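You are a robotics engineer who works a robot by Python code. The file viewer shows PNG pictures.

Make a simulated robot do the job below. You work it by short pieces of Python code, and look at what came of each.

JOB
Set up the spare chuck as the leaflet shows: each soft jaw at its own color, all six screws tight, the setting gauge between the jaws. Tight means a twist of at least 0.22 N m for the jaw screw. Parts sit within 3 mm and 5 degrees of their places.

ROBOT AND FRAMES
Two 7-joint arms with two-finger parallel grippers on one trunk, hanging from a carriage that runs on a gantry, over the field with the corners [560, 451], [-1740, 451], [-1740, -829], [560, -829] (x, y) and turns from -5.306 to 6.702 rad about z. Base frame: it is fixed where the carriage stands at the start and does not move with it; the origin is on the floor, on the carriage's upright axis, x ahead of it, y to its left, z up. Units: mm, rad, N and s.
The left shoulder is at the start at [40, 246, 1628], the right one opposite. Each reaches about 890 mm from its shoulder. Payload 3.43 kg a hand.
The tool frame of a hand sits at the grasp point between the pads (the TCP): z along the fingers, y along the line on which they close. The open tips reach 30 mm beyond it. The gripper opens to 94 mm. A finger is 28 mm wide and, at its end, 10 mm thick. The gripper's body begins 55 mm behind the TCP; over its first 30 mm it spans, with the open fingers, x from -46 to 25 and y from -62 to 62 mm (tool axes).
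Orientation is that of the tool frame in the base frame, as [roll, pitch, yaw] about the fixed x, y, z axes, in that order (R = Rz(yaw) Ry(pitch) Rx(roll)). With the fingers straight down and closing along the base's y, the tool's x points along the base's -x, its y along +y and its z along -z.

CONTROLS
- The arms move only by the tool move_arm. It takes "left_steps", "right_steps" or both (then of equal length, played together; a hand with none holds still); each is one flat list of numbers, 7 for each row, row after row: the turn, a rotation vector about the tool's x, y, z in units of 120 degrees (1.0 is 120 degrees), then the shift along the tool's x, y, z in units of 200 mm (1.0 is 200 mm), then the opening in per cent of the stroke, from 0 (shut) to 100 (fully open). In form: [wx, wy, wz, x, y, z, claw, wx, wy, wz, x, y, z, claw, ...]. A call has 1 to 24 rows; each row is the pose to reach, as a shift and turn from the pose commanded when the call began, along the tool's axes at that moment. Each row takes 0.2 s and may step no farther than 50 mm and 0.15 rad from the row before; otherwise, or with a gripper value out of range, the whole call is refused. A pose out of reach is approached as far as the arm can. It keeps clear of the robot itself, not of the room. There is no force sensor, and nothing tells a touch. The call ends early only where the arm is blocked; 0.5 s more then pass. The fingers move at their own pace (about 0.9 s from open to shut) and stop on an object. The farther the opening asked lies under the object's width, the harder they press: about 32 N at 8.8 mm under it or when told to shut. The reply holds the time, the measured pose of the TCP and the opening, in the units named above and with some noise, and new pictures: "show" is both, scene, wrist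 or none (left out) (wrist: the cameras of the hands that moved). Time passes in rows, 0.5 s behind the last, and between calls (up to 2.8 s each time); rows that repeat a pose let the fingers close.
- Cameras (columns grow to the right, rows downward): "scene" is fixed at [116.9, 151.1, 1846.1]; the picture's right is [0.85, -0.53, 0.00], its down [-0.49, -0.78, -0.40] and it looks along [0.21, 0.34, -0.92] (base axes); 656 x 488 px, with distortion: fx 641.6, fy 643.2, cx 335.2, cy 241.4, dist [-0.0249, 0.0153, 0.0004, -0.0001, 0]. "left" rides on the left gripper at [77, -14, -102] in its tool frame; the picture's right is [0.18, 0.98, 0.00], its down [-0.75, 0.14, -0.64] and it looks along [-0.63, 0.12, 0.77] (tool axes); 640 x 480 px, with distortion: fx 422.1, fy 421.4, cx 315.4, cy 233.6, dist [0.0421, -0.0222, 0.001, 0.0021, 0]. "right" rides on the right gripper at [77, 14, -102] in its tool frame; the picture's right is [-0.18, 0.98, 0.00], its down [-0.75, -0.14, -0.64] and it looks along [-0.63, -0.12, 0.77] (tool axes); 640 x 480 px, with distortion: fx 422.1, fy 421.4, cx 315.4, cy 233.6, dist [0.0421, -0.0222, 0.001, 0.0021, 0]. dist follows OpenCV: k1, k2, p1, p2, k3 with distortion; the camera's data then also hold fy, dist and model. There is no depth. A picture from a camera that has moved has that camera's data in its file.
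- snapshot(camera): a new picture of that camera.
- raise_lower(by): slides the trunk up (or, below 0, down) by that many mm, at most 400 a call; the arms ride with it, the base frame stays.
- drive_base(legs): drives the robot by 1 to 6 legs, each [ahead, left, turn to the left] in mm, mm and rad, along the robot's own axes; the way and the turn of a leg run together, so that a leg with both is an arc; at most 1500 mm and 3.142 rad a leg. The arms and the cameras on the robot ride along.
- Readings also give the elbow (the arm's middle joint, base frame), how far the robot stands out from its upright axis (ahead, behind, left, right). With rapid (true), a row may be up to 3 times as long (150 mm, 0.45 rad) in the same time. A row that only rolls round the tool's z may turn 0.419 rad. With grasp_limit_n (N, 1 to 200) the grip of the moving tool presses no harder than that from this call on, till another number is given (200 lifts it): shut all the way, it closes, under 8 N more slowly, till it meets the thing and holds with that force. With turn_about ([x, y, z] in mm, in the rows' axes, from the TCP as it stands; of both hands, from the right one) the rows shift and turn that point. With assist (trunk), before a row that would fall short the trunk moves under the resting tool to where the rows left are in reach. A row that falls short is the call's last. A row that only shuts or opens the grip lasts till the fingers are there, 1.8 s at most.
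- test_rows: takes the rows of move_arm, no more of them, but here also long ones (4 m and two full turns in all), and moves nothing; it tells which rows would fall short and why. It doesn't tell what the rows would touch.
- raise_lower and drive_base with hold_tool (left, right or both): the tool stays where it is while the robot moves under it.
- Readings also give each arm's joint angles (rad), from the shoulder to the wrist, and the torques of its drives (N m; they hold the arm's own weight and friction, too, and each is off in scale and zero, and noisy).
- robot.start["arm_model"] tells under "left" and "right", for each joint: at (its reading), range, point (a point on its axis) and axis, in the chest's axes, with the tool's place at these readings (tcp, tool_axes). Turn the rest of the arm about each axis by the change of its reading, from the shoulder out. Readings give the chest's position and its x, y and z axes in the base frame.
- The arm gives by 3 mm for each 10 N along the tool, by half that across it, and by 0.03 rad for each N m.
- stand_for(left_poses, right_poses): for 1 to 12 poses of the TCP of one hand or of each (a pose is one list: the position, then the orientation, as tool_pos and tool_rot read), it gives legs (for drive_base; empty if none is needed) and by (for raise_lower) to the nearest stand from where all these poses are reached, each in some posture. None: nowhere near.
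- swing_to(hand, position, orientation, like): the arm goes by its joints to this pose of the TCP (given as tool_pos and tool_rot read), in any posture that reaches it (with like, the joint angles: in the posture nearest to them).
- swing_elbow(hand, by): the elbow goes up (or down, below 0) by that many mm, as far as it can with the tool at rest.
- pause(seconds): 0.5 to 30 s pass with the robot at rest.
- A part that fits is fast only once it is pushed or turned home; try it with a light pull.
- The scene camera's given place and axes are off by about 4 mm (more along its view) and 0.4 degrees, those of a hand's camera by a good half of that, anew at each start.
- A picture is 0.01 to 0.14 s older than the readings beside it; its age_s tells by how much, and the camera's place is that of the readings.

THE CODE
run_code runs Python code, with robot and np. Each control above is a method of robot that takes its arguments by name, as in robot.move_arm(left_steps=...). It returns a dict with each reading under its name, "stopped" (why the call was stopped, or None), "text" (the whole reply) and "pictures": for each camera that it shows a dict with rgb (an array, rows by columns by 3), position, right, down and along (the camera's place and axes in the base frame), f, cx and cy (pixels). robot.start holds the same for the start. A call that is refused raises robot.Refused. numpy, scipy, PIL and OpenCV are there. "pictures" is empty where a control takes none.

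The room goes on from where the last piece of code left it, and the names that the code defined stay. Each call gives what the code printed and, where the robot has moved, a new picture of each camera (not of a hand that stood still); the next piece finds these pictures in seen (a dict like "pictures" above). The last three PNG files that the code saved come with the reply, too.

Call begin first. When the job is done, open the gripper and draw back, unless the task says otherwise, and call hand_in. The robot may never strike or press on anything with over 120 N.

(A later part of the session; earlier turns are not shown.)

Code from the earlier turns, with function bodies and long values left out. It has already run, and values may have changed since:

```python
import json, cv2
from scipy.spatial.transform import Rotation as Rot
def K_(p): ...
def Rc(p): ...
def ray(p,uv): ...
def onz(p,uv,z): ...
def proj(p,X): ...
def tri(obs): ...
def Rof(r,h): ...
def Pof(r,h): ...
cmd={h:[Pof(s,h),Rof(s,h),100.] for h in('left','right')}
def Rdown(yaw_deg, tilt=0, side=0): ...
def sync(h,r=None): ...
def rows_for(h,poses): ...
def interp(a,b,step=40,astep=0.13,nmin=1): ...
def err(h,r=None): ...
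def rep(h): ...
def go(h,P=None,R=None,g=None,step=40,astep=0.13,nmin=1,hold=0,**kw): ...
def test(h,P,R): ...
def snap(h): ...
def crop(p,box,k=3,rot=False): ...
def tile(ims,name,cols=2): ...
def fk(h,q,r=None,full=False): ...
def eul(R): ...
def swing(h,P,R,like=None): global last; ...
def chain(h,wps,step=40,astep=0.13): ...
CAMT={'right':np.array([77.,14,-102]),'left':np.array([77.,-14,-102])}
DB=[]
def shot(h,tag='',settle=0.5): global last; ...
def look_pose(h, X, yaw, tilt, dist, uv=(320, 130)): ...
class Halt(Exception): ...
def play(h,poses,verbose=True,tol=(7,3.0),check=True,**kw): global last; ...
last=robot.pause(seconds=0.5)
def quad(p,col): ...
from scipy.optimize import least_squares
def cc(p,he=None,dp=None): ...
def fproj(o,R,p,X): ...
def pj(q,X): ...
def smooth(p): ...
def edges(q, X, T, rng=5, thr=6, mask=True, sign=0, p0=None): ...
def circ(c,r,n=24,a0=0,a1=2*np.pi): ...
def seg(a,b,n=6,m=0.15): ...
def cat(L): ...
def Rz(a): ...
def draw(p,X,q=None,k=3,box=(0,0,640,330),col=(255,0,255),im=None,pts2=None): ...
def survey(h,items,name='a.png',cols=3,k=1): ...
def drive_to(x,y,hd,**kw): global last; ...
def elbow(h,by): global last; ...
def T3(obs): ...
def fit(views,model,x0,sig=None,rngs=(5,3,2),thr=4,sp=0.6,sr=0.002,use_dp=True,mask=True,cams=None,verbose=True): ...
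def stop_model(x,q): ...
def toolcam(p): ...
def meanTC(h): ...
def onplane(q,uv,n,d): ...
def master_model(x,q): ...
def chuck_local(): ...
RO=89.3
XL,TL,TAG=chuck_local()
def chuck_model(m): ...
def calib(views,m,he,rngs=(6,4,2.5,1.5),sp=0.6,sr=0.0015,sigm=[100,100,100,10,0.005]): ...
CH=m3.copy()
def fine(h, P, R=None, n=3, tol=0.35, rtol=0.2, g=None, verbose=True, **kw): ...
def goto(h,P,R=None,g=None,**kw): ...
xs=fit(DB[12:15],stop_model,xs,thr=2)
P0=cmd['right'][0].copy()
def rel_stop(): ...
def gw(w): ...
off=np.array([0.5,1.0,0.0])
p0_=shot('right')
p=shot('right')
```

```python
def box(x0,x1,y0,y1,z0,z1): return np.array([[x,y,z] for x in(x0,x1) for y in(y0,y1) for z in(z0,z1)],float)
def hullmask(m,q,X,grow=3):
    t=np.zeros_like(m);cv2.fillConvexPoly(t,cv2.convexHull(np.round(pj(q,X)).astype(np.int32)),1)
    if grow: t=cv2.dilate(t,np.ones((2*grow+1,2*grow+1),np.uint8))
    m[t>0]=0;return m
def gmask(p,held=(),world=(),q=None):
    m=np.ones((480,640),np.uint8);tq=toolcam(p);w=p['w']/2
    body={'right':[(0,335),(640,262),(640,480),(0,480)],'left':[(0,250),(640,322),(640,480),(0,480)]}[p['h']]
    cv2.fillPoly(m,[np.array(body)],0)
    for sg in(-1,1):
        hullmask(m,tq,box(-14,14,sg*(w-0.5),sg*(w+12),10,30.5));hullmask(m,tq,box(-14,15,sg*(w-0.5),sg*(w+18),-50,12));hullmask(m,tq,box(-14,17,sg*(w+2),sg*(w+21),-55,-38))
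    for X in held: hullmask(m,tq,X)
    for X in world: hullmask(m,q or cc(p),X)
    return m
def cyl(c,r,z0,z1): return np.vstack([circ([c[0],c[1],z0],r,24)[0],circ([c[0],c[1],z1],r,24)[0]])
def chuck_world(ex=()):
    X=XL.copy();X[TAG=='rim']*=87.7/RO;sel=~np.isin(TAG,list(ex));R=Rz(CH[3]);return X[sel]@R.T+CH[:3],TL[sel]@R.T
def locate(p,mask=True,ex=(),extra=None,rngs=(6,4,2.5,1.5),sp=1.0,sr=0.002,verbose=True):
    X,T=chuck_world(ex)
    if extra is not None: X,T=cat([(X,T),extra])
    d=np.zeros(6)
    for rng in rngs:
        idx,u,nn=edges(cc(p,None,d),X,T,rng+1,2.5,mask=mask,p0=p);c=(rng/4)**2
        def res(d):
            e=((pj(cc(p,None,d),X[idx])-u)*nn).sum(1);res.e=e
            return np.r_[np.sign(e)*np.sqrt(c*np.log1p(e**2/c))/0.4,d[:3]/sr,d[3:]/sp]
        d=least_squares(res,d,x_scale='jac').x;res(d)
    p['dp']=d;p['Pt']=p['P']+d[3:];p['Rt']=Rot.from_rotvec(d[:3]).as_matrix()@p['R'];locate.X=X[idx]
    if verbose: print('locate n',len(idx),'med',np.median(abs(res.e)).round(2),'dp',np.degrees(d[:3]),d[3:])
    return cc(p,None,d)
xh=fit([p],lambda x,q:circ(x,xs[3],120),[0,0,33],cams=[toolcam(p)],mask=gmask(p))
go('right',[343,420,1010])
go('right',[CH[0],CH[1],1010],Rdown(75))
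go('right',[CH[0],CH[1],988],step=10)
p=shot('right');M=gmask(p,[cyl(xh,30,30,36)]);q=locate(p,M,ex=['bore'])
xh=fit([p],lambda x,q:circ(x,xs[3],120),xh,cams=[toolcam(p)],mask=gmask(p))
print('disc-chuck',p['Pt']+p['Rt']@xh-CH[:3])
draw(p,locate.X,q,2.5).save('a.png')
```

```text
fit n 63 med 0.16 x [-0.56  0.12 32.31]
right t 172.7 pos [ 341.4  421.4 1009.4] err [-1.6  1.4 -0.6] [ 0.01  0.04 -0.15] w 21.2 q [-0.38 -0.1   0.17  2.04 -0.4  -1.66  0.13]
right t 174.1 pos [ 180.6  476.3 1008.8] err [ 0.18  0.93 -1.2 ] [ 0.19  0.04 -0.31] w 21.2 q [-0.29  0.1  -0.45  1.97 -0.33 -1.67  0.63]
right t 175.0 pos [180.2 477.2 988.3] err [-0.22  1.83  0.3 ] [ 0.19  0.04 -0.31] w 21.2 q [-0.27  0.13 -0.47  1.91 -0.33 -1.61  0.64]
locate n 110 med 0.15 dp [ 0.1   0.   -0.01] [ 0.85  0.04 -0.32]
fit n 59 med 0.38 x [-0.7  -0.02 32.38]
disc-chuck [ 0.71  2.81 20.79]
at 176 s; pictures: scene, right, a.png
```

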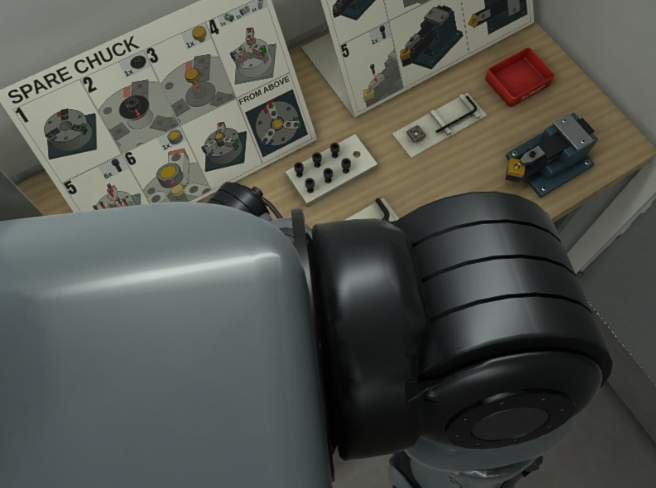

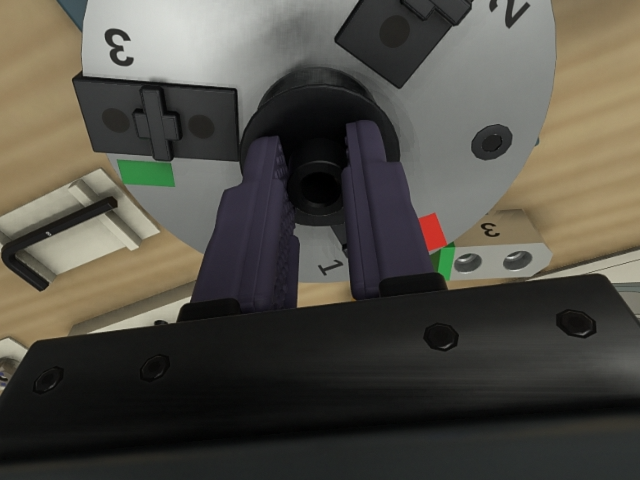

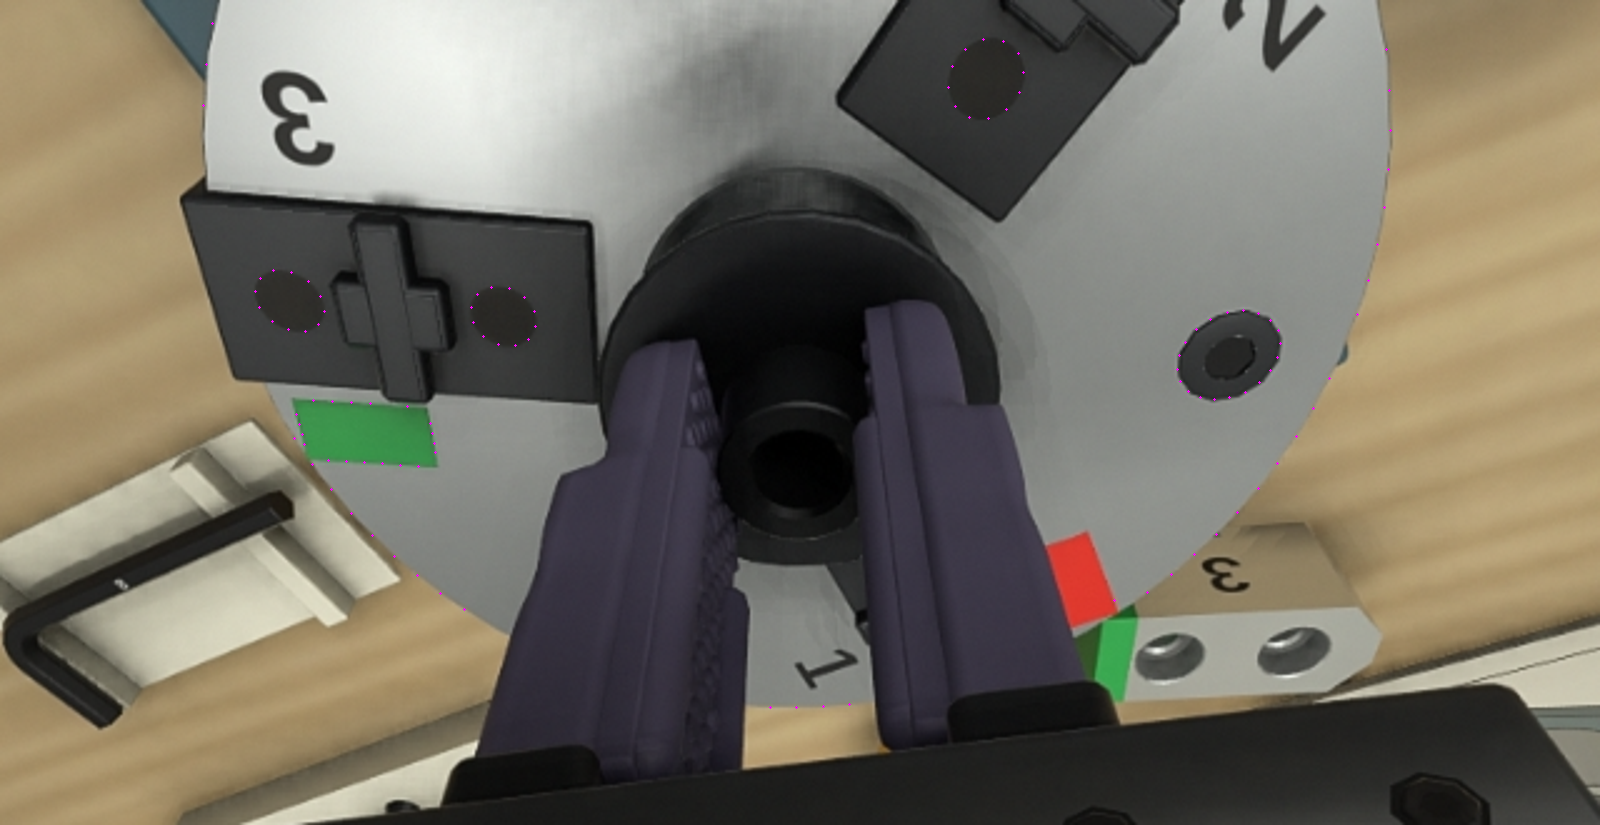

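```python
def meas_stop():
    global xh
    p=shot('right',settle=0);M=gmask(p,[cyl(xh,30,30,36)]);q=locate(p,M,ex=['bore'],verbose=False)
    x=fit([p],lambda x,q:circ(x,xs[3],120),xh,cams=[toolcam(p)],mask=gmask(p),verbose=False,rngs=(2,1.5))
    d=p['Pt']+p['Rt']@xh-CH[:3];print('disc',d,'inhand',x,'true-cmd',p['Pt']-cmd['right'][0],'meas-cmd',p['P']-cmd['right'][0],'tq',np.array(last['right_joint torques'])[[0,3,5]]);return d
xh=np.array([-0.56,0.1,32.3])
d=np.array([0.6,2.7,20.8])
go('right',cmd['right'][0]-d+[0,0,14],step=5,hold=2,verbose=False);d=meas_stop()
for i in range(2):
    if np.linalg.norm(d[:2])>0.5: go('right',cmd['right'][0]-[d[0],d[1],0],hold=2,verbose=False);d=meas_stop()
for i in range(5):
    go('right',cmd['right'][0]-[0,0,2.8],hold=2,verbose=False);d=meas_stop()
```

```text
disc [-1.39  0.01 13.55] inhand [-0.64  0.01 32.25] true-cmd [-0.83  2.02 -0.44] meas-cmd [-0.12  1.73  0.2 ] tq [4.16 9.83 0.03]
disc [ 1.13  0.42 12.14] inhand [-0.62  0.01 32.21] true-cmd [ 0.32  2.44 -1.85] meas-cmd [ 0.09  1.74 -0.5 ] tq [4.33 9.69 0.09]
disc [ 0.57 -0.65 13.85] inhand [-0.61  0.01 32.21] true-cmd [ 0.88  1.79 -0.14] meas-cmd [-0.38  2.36  0.6 ] tq [ 3.45 10.06  0.04]
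disc [-0.47 -0.81 12.39] inhand [-0.69  0.02 32.28] true-cmd [-0.16  1.6   1.2 ] meas-cmd [0.02 1.46 1.2 ] tq [ 3.82 10.21 -0.01]
disc [ 0.92 -1.45 11.2 ] inhand [-0.69  0.03 32.35] true-cmd [1.24 0.97 2.8 ] meas-cmd [-0.18  0.16  2.3 ] tq [3.51 9.67 0.  ]
disc [-0.09  0.8   7.5 ] inhand [-0.67  0.04 32.23] true-cmd [0.22 3.17 1.9 ] meas-cmd [0.02 3.46 1.9 ] tq [ 2.83  8.96 -0.17]
disc [0.1  0.3  4.38] inhand [-0.37  0.18 31.98] true-cmd [0.42 2.6  1.59] meas-cmd [0.52 1.86 1.9 ] tq [ 1.91  8.54 -0.58]
disc [-0.54  0.65 -0.01] inhand [-0.46  0.11 32.27] true-cmd [-0.19  2.95 -0.  ] meas-cmd [-1.08  2.66  0.4 ] tq [ 1.13  7.94 -0.62]
at 182 s; pictures: scene, right
```

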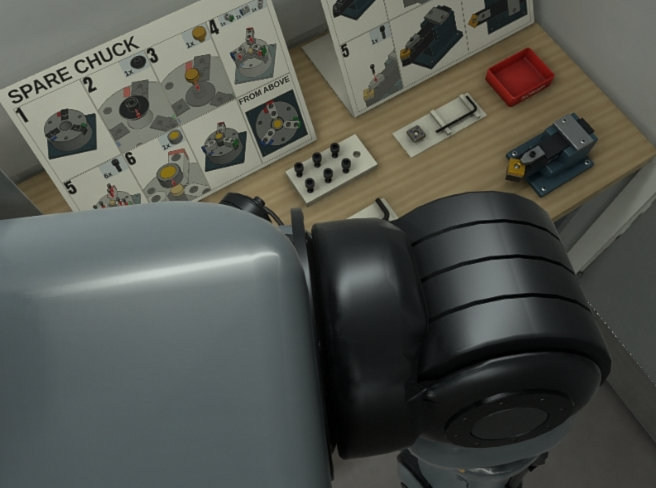

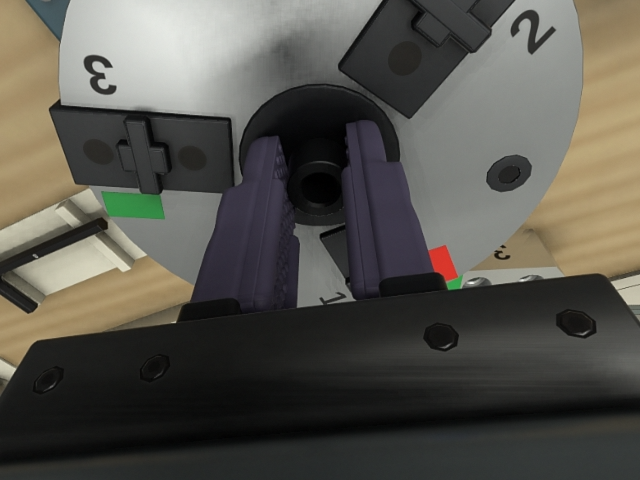

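```python
for i in range(2):
    go('right',cmd['right'][0]-[0,0,2.0],hold=2,verbose=False);d=meas_stop()
for i in range(2):
    last=robot.pause(seconds=0.5);d=meas_stop()
```

```text
disc [-0.57  0.62  0.08] inhand [-0.47  0.1  32.32] true-cmd [-0.22  2.93  2.08] meas-cmd [-1.08  2.66  2.4 ] tq [ 0.58  5.96 -0.61]
disc [-0.57  0.58  0.06] inhand [-0.47  0.1  32.32] true-cmd [-0.23  2.88  4.06] meas-cmd [-1.08  2.66  4.4 ] tq [-0.36  4.03 -0.28]
disc [-0.47  0.57  0.03] inhand [-0.48  0.1  32.31] true-cmd [-0.15  2.87  4.04] meas-cmd [-1.08  2.66  4.4 ] tq [-0.27  4.01 -0.23]
disc [-0.48  0.56  0.01] inhand [-0.47  0.1  32.28] true-cmd [-0.17  2.86  4.02] meas-cmd [-1.08  2.66  4.4 ] tq [-0.24  3.98 -0.25]
at 184 s; pictures: scene
```

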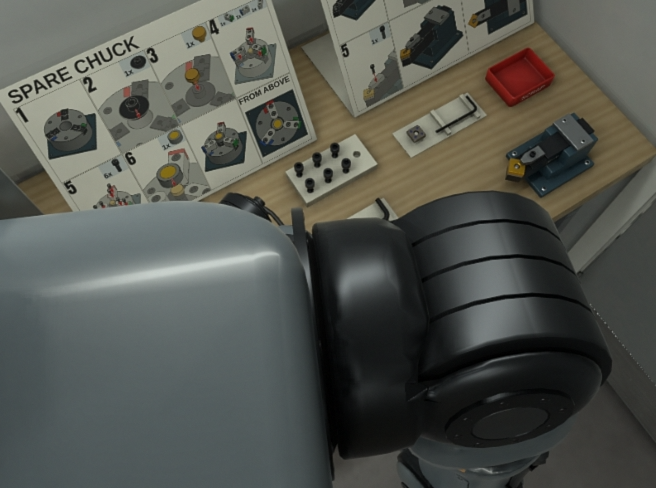

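```python
go('right',cmd['right'][0]+[0,0,4.0],hold=1,verbose=False)
go('right',g=gw(45),hold=3,verbose=False)
go('right',cmd['right'][0]+[0,0,35],step=10)
p=shot('right');q=locate(p,gmask(p),ex=['bore'])
xs2=fit([p],stop_model,[CH[0],CH[1],CH[2]+.3,29.06,CH[2]+16.6,10.8],sig=[9,9,9,.01,9,.01],cams=[q],mask=gmask(p),thr=2);print(xs2[:3]-CH[:3],xs2[4]-CH[2])
draw(p,stop_model(xs2,0)[0],q,2.5).save('a.png')
```

```text
right t 191.9 pos [ 179.2  471.  1002.7] err [-0.88 -1.24  0.5 ] [ 0.21 -0.09 -0.31] w 45.3 q [-0.29  0.13 -0.47  1.97 -0.32 -1.65  0.64]
locate n 113 med 0.16 dp [ 0.06 -0.01 -0.08] [ 0.24  0.57 -0.41]
fit n 53 med 0.11 x [180.34 475.28 936.28  29.06 952.24  10.8 ]
[-0.08 -0.09  1.37] 17.329642281868132
at 192 s; pictures: scene, right, a.png
```

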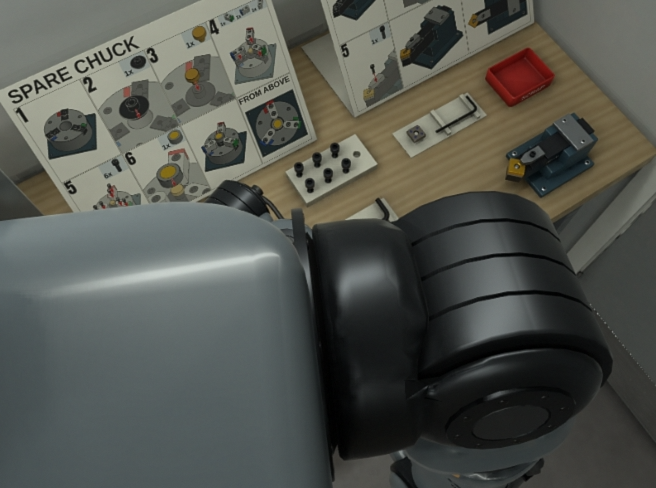

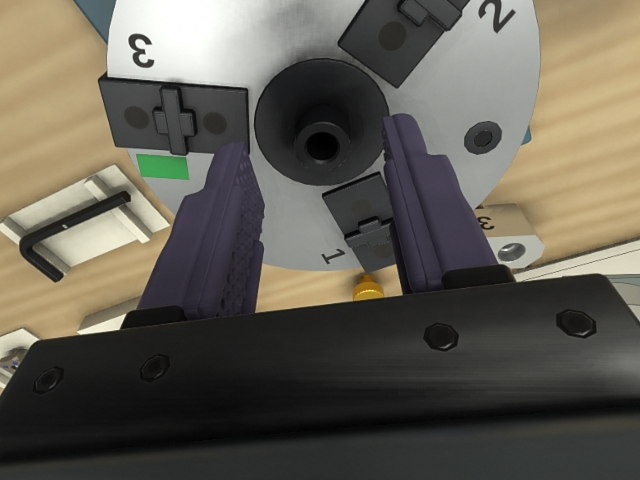

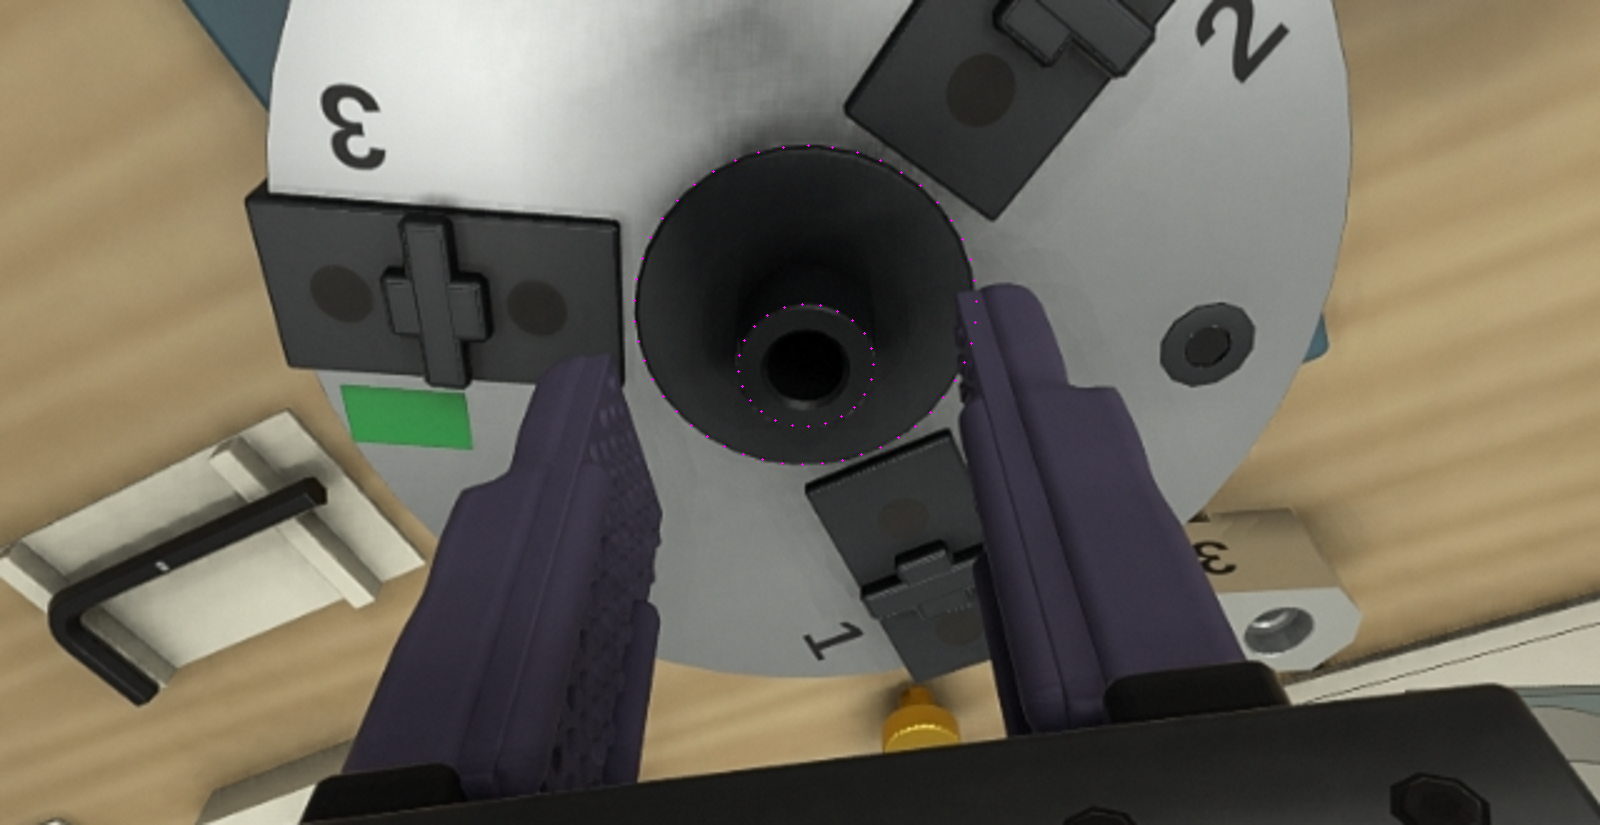

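```python
go('right',[200,560,1010],Rdown(80),g=gw(60))
B=[222.9,658.7,865]
n0=len(DB)
survey('right',[(B,80,25,215,(320,190)),(B,80,0,190,(320,140))],None)
tile([crop(DB[n0],(260,130,380,250),6),crop(DB[n0+1],(260,80,380,200),6)],'a.png')
```

```text
right t 193.5 pos [ 198.5  562.6 1009.9] err [-1.5  2.6 -0.1] [-0.05  0.04 -0.21] w 60.3 q [-0.07 -0.02 -0.39  1.75 -0.35 -1.7   0.48]
right t 194.7 pos [205.  591.5 916.7] err [-0.3   0.64  0.06] [ 0.14 -0.11 -0.25] w 60.3 q [ 0.09  0.34 -0.92  1.55  0.03 -0.99  0.71]
  -> 42
right t 196.5 pos [221.1 650.5 932.3] err [-0.38  0.91  0.56] [ 0.19  0.06 -0.21] w 60.3 q [ 0.26 -0.04 -0.43  1.17 -0.46 -1.4   0.63]
  -> 43
at 197 s; pictures: scene, right, a.png
```

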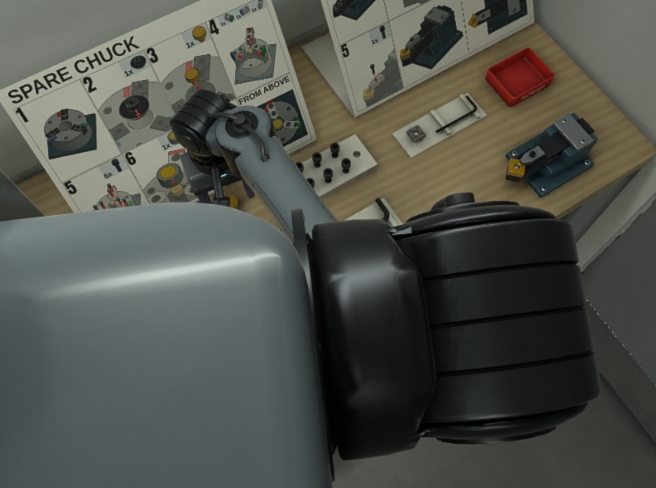

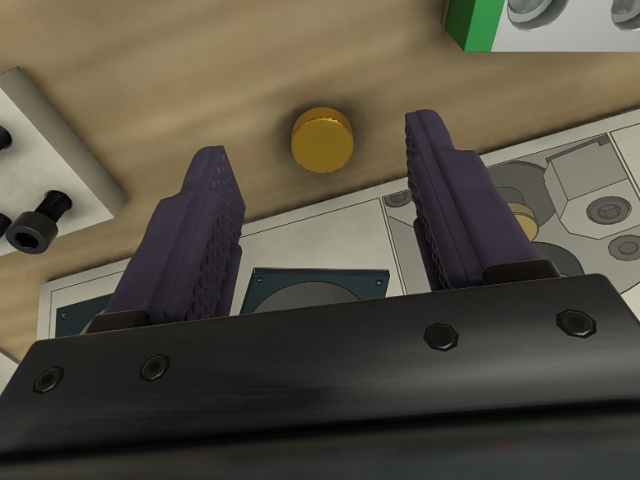

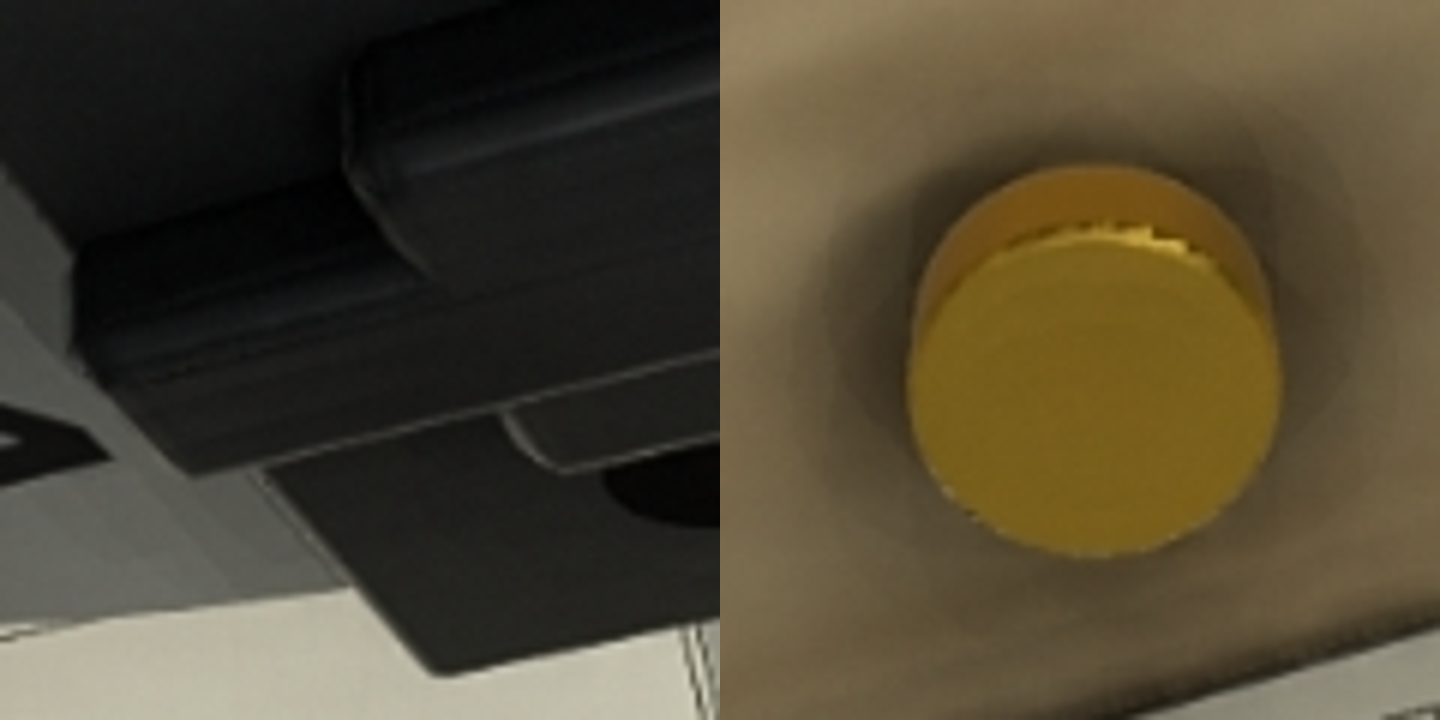

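```python
print('cam 42',DB[42]['position'],'torque ok? err small')
def gridbox(x0,x1,y0,y1,z0,z1,st=12):
    ax=[np.linspace(a,b,max(2,int(np.ceil(abs(b-a)/st))+1)) for a,b in((x0,x1),(y0,y1),(z0,z1))]
    return np.array(np.meshgrid(*ax)).reshape(3,-1).T
def hand_pts(h,w):
    c=CAMT[h];sph=np.array([v/np.linalg.norm(v) for v in gridbox(-1,1,-1,1,-1,1,0.7) if np.linalg.norm(v)>0.5])
    body=np.vstack([gridbox(-46,25,-62,62,-85,-55),gridbox(-50,45,-62,62,-135,-85,20),gridbox(-55,55,-55,55,-240,-135,25),c+[10,0,-12]+sph*32])
    fing=np.vstack([gridbox(-14,14,sg*w/2,sg*(w/2+11),10,30,7) for sg in(1,-1)]+[gridbox(-14,15,sg*w/2,sg*(w/2+18),-55,10,9) for sg in(1,-1)])
    return body,fing
OBS={'chuck':('c',CH[0],CH[1],90,938),'boss':('c',CH[0],CH[1],13,953),'rack':('b',335,465,595,665,895),'keyrest':('b',325,445,475,540,875),'gauge':('c',476.8,414.5,24,877),
 'gj':('c',128,640,42,886),'rj':('c',10,465,42,886),'bj':('c',-35,400,42,886)}
def clear(X,skip=()):
    out={}
    if 'table' not in skip: out['table']=np.where(X[:,1]>345,X[:,2]-850,np.hypot(345-X[:,1],np.maximum(X[:,2]-850,0))).min()
    out['leaflet']=(((705+(X[:,2]-850)*0.573)-X[:,1])*0.868).min()
    for k,o in OBS.items():
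        if k in skip: continue
        if o[0]=='c': dh=np.hypot(X[:,0]-o[1],X[:,1]-o[2])-o[3];dz=X[:,2]-o[4]
        else: dh=np.maximum(np.maximum(o[1]-X[:,0],X[:,0]-o[2]),np.maximum(o[3]-X[:,1],X[:,1]-o[4]));dz=X[:,2]-o[5]
        out[k]=np.where((dh>0)&(dz>0),np.hypot(dh,dz),np.maximum(dh,dz)).min()
    k=min(out,key=out.get);return out[k],k
def clearance(h,poses,skip=()):
    wb=(1e9,'');wf=(1e9,'')
    for P,R,g in poses:
        b,f=hand_pts(h,max(g*0.94,0) if g>0 else last[h+'_gripper_width']);wb=min(wb,clear(b@R.T+P));wf=min(wf,clear(f@R.T+P,skip))
    return wb,wf
print(clearance('right',[(DB[42]['P'],DB[42]['R'],64)]))
_play=play
def play(h,poses,near=(),**kw):
    wb,wf=clearance(h,poses,near)
    if wb[0]<5 or wf[0]<3: raise Halt('clearance body %s fingers %s'%(wb,wf))
    return _play(h,poses,**kw)
def btn_model(x,q):
    a=np.arctan2(*(q['position'][:2]-x[:2])[::-1])
    return cat([circ([x[0],x[1],x[2]],x[3],24,a+np.pi/2,a+1.5*np.pi),circ([x[0],x[1],x[2]-x[4]],x[3],20,a-1.3,a+1.3)])
V=[DB[21],DB[22],DB[23],DB[43],DB[5],DB[4]]
xb=fit(V,btn_model,[222.9,658.7,872,13,8],rngs=(4,3,2))
tile([draw(p,btn_model(xb,q)[0],q,6,tuple(int(v) for v in np.r_[pj(q,xb[:3])[0]-[50,60],pj(q,xb[:3])[0]+[50,40]])) for p,q in zip(V,fit.cams)],'a.png',3)
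```

```text
cam 42 [170.7 482.  975.7] torque ok? err small
((np.float64(-0.6341500514866993), 'boss'), (np.float64(5.64952041892006), 'chuck'))
fit n 257 med 0.12 x [223.12 657.5  874.02  12.81   9.14]
at 197 s; pictures: a.png
```

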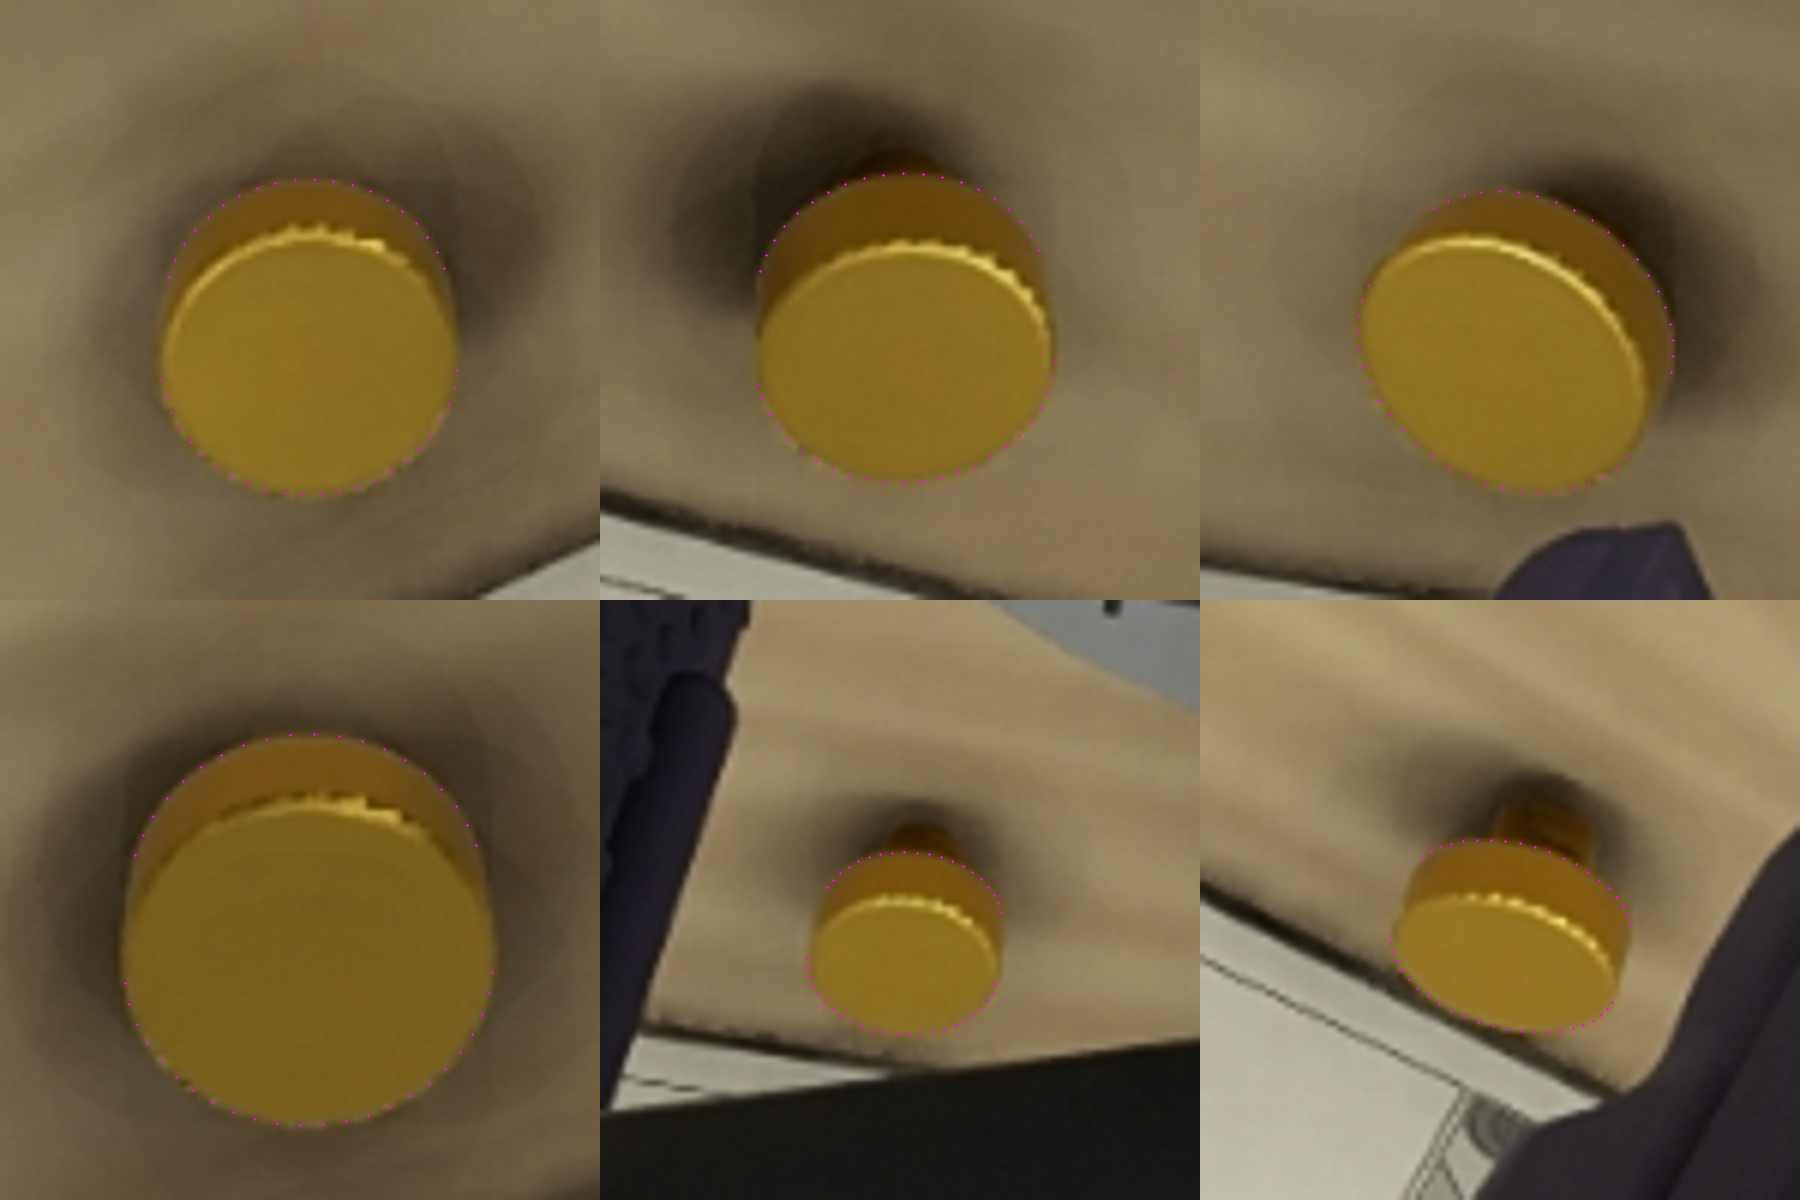

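```python
def rel(h,model,x0,sig,mask=None,**kw):
    # fit an object in the frame of the pose reading; returns params and picture
    p=shot(h,settle=0);x=fit([p],model,x0,sig=sig,use_dp=False,mask=gmask(p) if mask is None else mask,**kw);return x,p
go('right',[xb[0],xb[1]-1.5,912],step=10,hold=2)
x,p=rel('right',btn_model,xb,[5,5,.5,.01,.01]);d=x[:3]-p['P'];print(d)
go('right',cmd['right'][0]+d+[0,0,20.5],step=6,hold=2)
x,p=rel('right',btn_model,x,[5,5,.5,.01,.01]);d=x[:3]-p['P'];print(d,p['R'].T@d)
draw(p,btn_model(x,cc(p))[0],None,2.5).save('a.png')
```

```text
right t 198.1 pos [222.2 657.4 912.6] err [-0.92  1.4   0.6 ] [ 0.19  0.06 -0.21] w 60.3 q [ 0.3  -0.04 -0.46  1.06 -0.42 -1.33  0.62]
fit n 44 med 0.12 x [221.64 657.01 875.47  12.82   9.14]
[ -0.56  -0.39 -37.13]
right t 199.2 pos [222.9 657.  896.6] err [0.34 1.39 1.23] [ 0.3   0.04 -0.27] w 60.3 q [ 0.32 -0.04 -0.49  0.99 -0.4  -1.27  0.61]
fit n 44 med 0.1 x [222.94 655.88 875.77  12.82   9.14]
[  0.04  -1.12 -20.83] [ 1.2  -0.27 20.83]
at 199 s; pictures: scene, right, a.png
```

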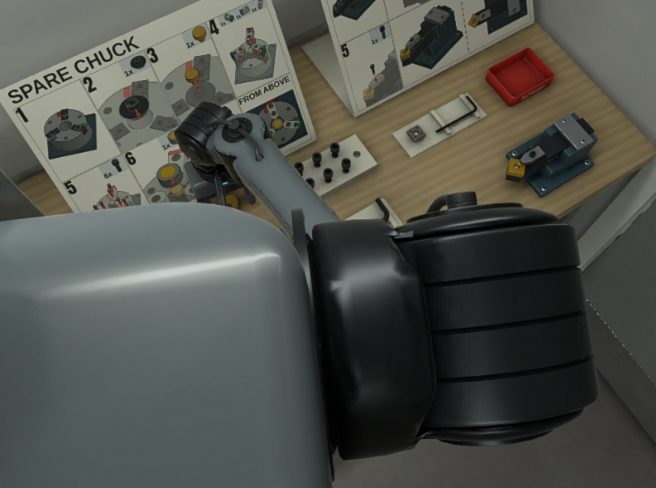

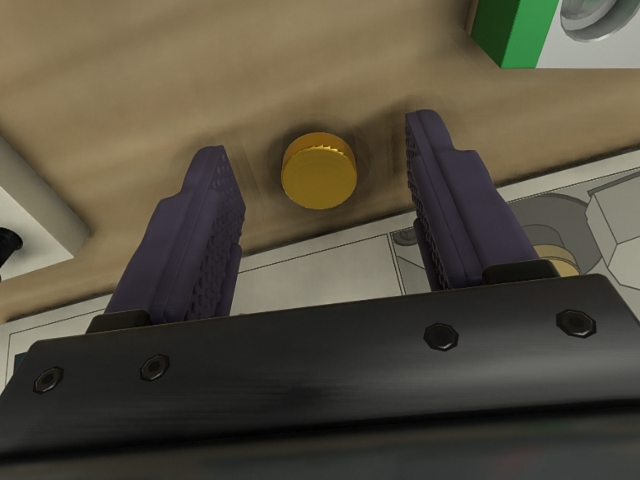

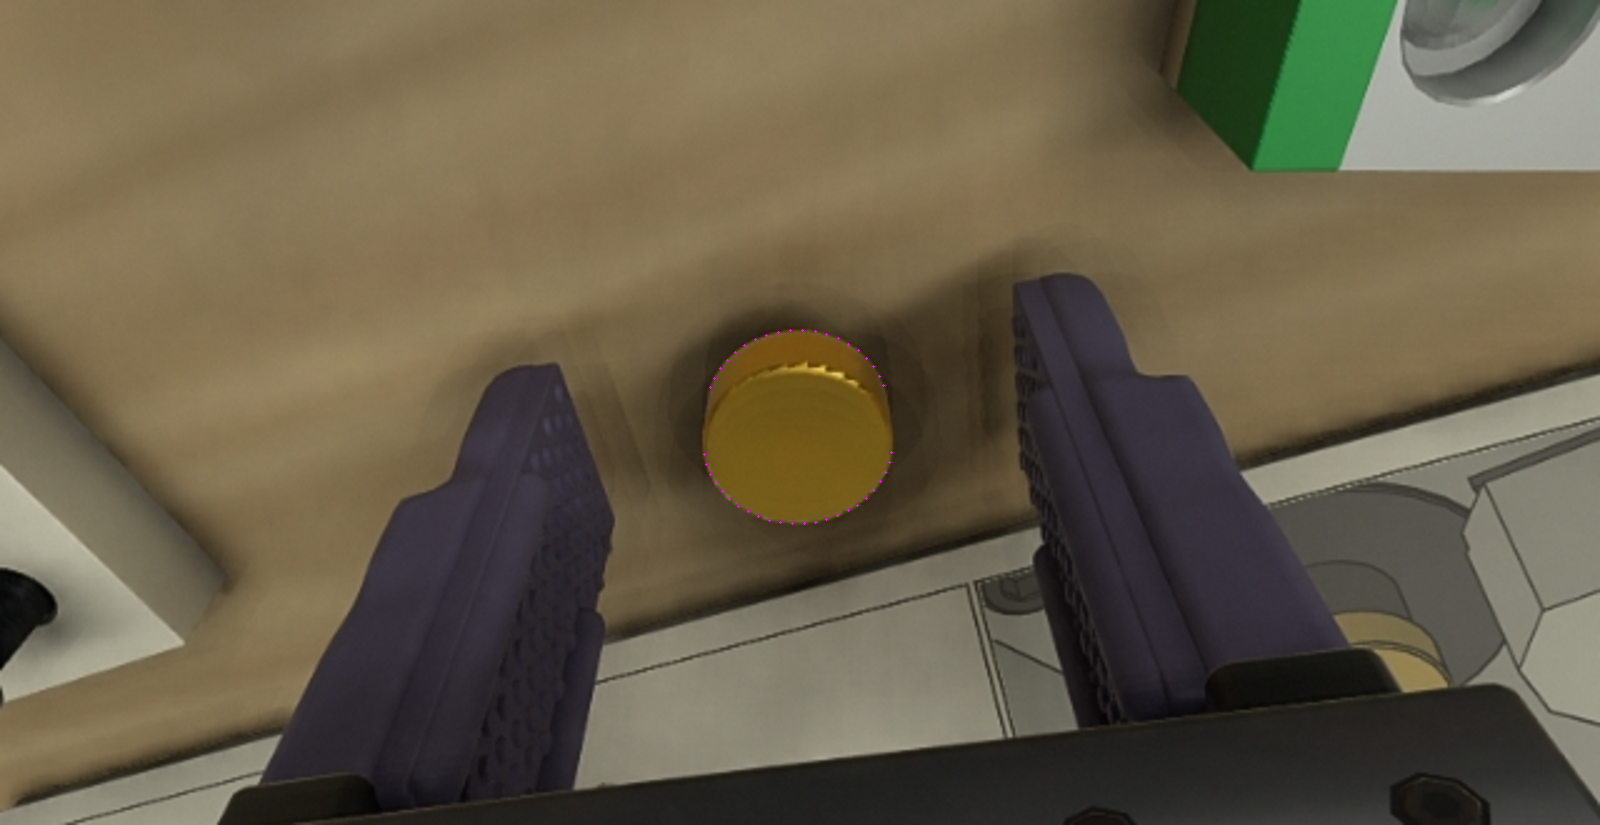

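```python
go('right',cmd['right'][0]+[0,0,-1.7],g=gw(36),hold=2)
go('right',g=0,hold=4)
go('right',cmd['right'][0]+[0,0,25],step=8)
p=shot('right')
def btn_hand(x,q):
    X,T=cat([circ([x[0],x[1],x[2]],x[3],24,np.pi/2,1.5*np.pi),circ([x[0],x[1],x[2]+x[4]],x[3],24,-1.3,1.3)]);return X,T
xh=fit([p],btn_hand,[0.5,0,20,12.9,9.14],sig=[3,3,3,.01,.01],cams=[toolcam(p)],mask=gmask(p))
draw(p,btn_hand(xh,0)[0],toolcam(p),5,(240,100,400,240)).save('a.png')
```

```text
right t 200.0 pos [221.3 657.5 893.3] err [-1.26  1.89 -0.37] [ 0.19  0.06 -0.27] w 36.4 q [ 0.33 -0.04 -0.49  0.98 -0.39 -1.26  0.61]
right t 201.3 pos [221.3 657.5 893.3] err [-1.26  1.89 -0.37] [ 0.3   0.04 -0.27] w 24.4 q [ 0.33 -0.04 -0.49  0.98 -0.39 -1.26  0.61]
right t 202.5 pos [223.3 656.5 919.2] err [0.74 0.89 0.53] [ 0.19  0.06 -0.27] w 24.4 q [ 0.29 -0.04 -0.45  1.1  -0.43 -1.35  0.62]
fit n 29 med 0.18 x [-0.57 -0.07 20.14 12.9   9.14]
at 203 s; pictures: scene, right, a.png
```

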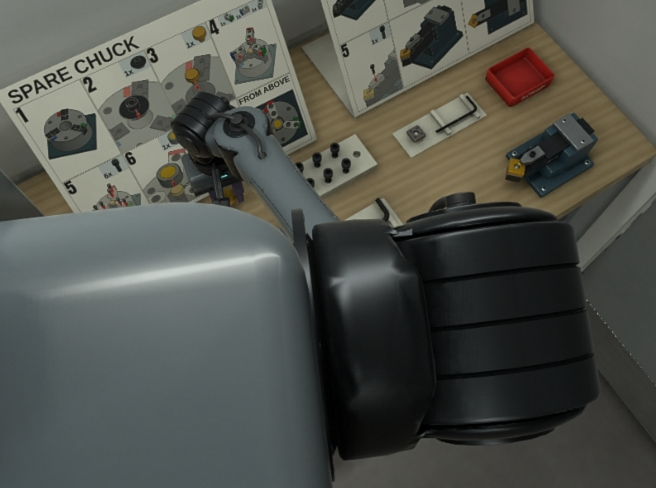

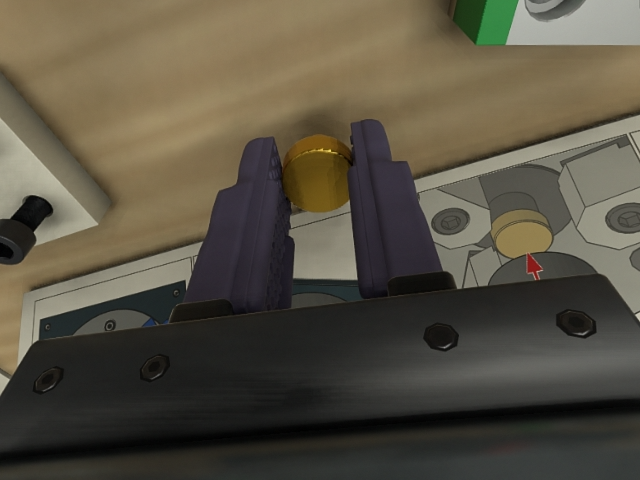

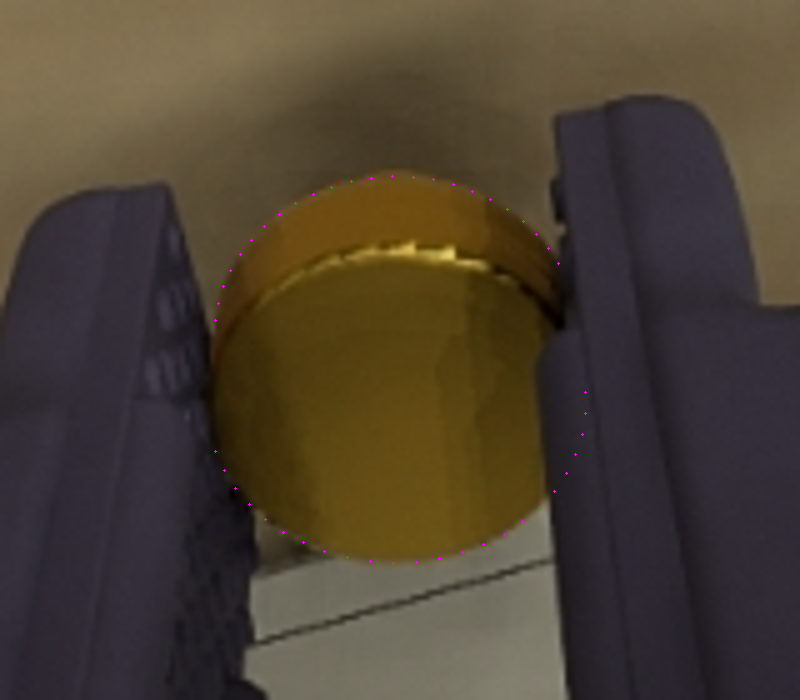

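```python
go('right',[223,650,1020])
go('right',[CH[0],CH[1]-20,1025],Rdown(75),hold=1)
def state(h,held,ex=('bore',),extra=None,world=()):
    p=shot(h,settle=0);M=gmask(p,held,world);q=locate(p,M,ex=ex,extra=extra,verbose=False);p['M']=M;return p,q
held=[cyl(xh,14,19,31),cyl(xh,7,30,46)]
p,q=state('right',held)
x=fit([p],stop_model,xs2,sig=[9,9,9,.01,9,.01],cams=[q],mask=p['M'],thr=2);print(x[:3]-CH[:3])
STOPX=circ([CH[0],CH[1],CH[2]+1.3],29.06,40)
def meas(h,ft,target,held,**kw):
    p,q=state(h,held,**kw);d=p['Pt']+p['Rt']@np.array(ft)-target
    print('  d',d,'true-cmd',p['Pt']-cmd[h][0],'tq',np.array(last[h+'_joint torques']),'w',p['w']);meas.p=p;meas.q=q;return d
def align(h,ft,target,held,tol=0.45,n=5,gain=0.8,**kw):
    for i in range(n):
        d=meas(h,ft,target,held,**kw)
        if np.linalg.norm(d[:2])<tol or i==n-1: break
        go(h,cmd[h][0]-[gain*d[0],gain*d[1],0],hold=2,verbose=False,near=list(OBS))
    return d
stem=[-0.57,-0.07,44.6];boss=np.array([CH[0],CH[1],952.3])
go('right',[CH[0],CH[1]-2.5,1002],step=10,hold=2)
d=align('right',stem,boss,held)
```

```text
right t 204.7 pos [ 222.9  651.6 1019.3] err [-0.1  1.6 -0.7] [ 0.19  0.06 -0.27] w 24.4 q [ 0.2  -0.12 -0.29  1.45 -0.52 -1.68  0.58]
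right t 206.8 pos [ 180.8  456.5 1025.2] err [0.38 1.13 0.2 ] [ 0.13 -0.19  0.09] w 24.4 q [-0.36  0.04 -0.35  2.05 -0.6  -1.72  0.77]
fit n 27 med 0.07 x [180.47 475.58 935.02  29.06 951.5   10.8 ]
[0.05 0.2  0.11]
right t 207.9 pos [ 181.3  473.3 1000.9] err [ 0.88  0.43 -1.1 ] [ 0.13 -0.19  0.09] w 24.4 q [-0.29  0.07 -0.38  1.95 -0.59 -1.66  0.8 ]
  d [ 1.92 -1.61  3.95] true-cmd [ 1.59  0.23 -1.15] tq [ 3.06 -3.19 -0.72  9.42 -0.03  0.04  0.  ] w 24.4
  d [1.11 1.7  4.99] true-cmd [ 2.32  2.2  -0.11] tq [ 3.44 -3.11 -0.66  9.63 -0.05 -0.01  0.04] w 24.4
  d [-1.91 -0.76  5.32] true-cmd [0.12 1.17 0.22] tq [ 3.23 -3.01 -0.7   8.95  0.03 -0.02  0.06] w 24.4
  d [-0.79  0.41  4.71] true-cmd [-0.22  1.66 -0.4 ] tq [ 3.36 -3.58 -0.87  9.27  0.05  0.02  0.03] w 24.4
  d [-0.84  0.38  4.68] true-cmd [-0.91  1.95 -0.43] tq [ 3.71 -3.33 -0.37  9.43  0.02 -0.01  0.03] w 24.4
at 211 s; pictures: scene, right
```

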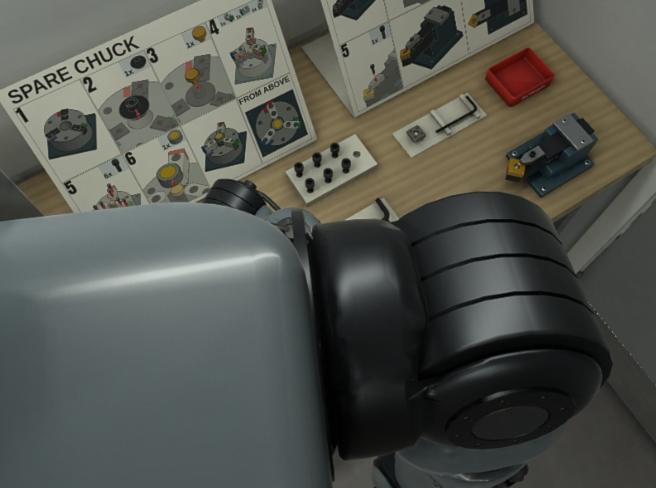

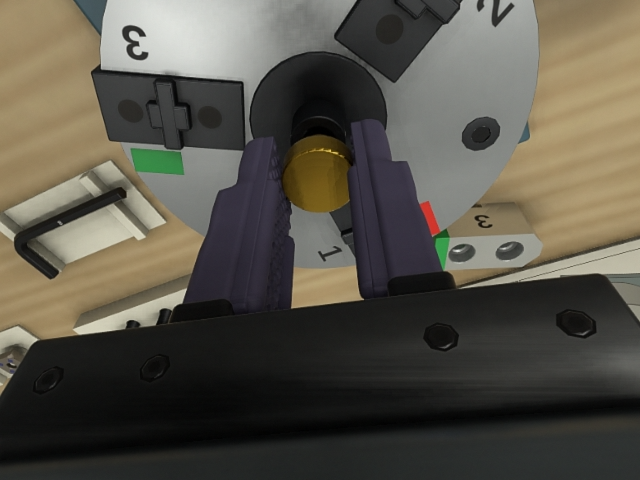

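```python
ALL=list(OBS)+['table']
def dz(h,v,hold=2,**kw): return go(h,cmd[h][0]+np.array(v,float),hold=hold,verbose=False,near=ALL,**kw)
dz('right',[-0.3,0,-2.5]);d=meas('right',stem,boss,held)
for i in range(8):
    dz('right',[0,0,-2.5]);d=meas('right',stem,boss,held)
    if meas.p['Pt'][2]-cmd['right'][0][2]>2.6: break
```

```text
d [-1.45 -1.09  1.28] true-cmd [-1.25  0.53 -1.32] tq [ 3.08 -3.7  -0.34  9.36  0.    0.03 -0.05] w 24.4
  d [-0.21  0.25 -0.26] true-cmd [ 0.01  1.84 -0.36] tq [ 3.39 -3.02 -0.45  9.18  0.03  0.04 -0.04] w 24.4
  d [ 0.55 -1.12 -1.92] true-cmd [0.72 0.45 0.48] tq [ 2.99 -2.73 -0.74  8.37  0.   -0.35  0.  ] w 24.4
  d [ 0.19  1.16 -5.07] true-cmd [ 0.42  2.68 -0.18] tq [ 2.11 -3.34 -0.76  8.36 -0.08 -0.29 -0.03] w 24.4
  d [-0.62 -1.85 -6.68] true-cmd [-0.44 -0.27  0.72] tq [ 2.07 -2.52 -0.95  8.22 -0.15 -0.24  0.  ] w 24.4
  d [ 0.33 -0.6  -9.63] true-cmd [0.49 0.94 0.26] tq [ 2.27 -2.18 -1.12  8.11 -0.13 -0.21  0.05] w 24.4
  d [ -0.05   0.52 -13.22] true-cmd [ 0.2   2.12 -0.82] tq [ 3.12 -3.32 -0.27  8.55 -0.03 -0.19  0.02] w 24.4
  d [ -0.38  -0.16 -13.91] true-cmd [-0.18  1.37  0.98] tq [ 3.47 -2.43 -0.5   8.84  0.03 -0.11  0.05] w 24.4
  d [ -0.34  -0.08 -13.95] true-cmd [-0.14  1.46  3.44] tq [ 1.66 -1.81 -0.5   6.61 -0.03  0.15  0.02] w 24.4
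at 217 s; pictures: scene, right
```

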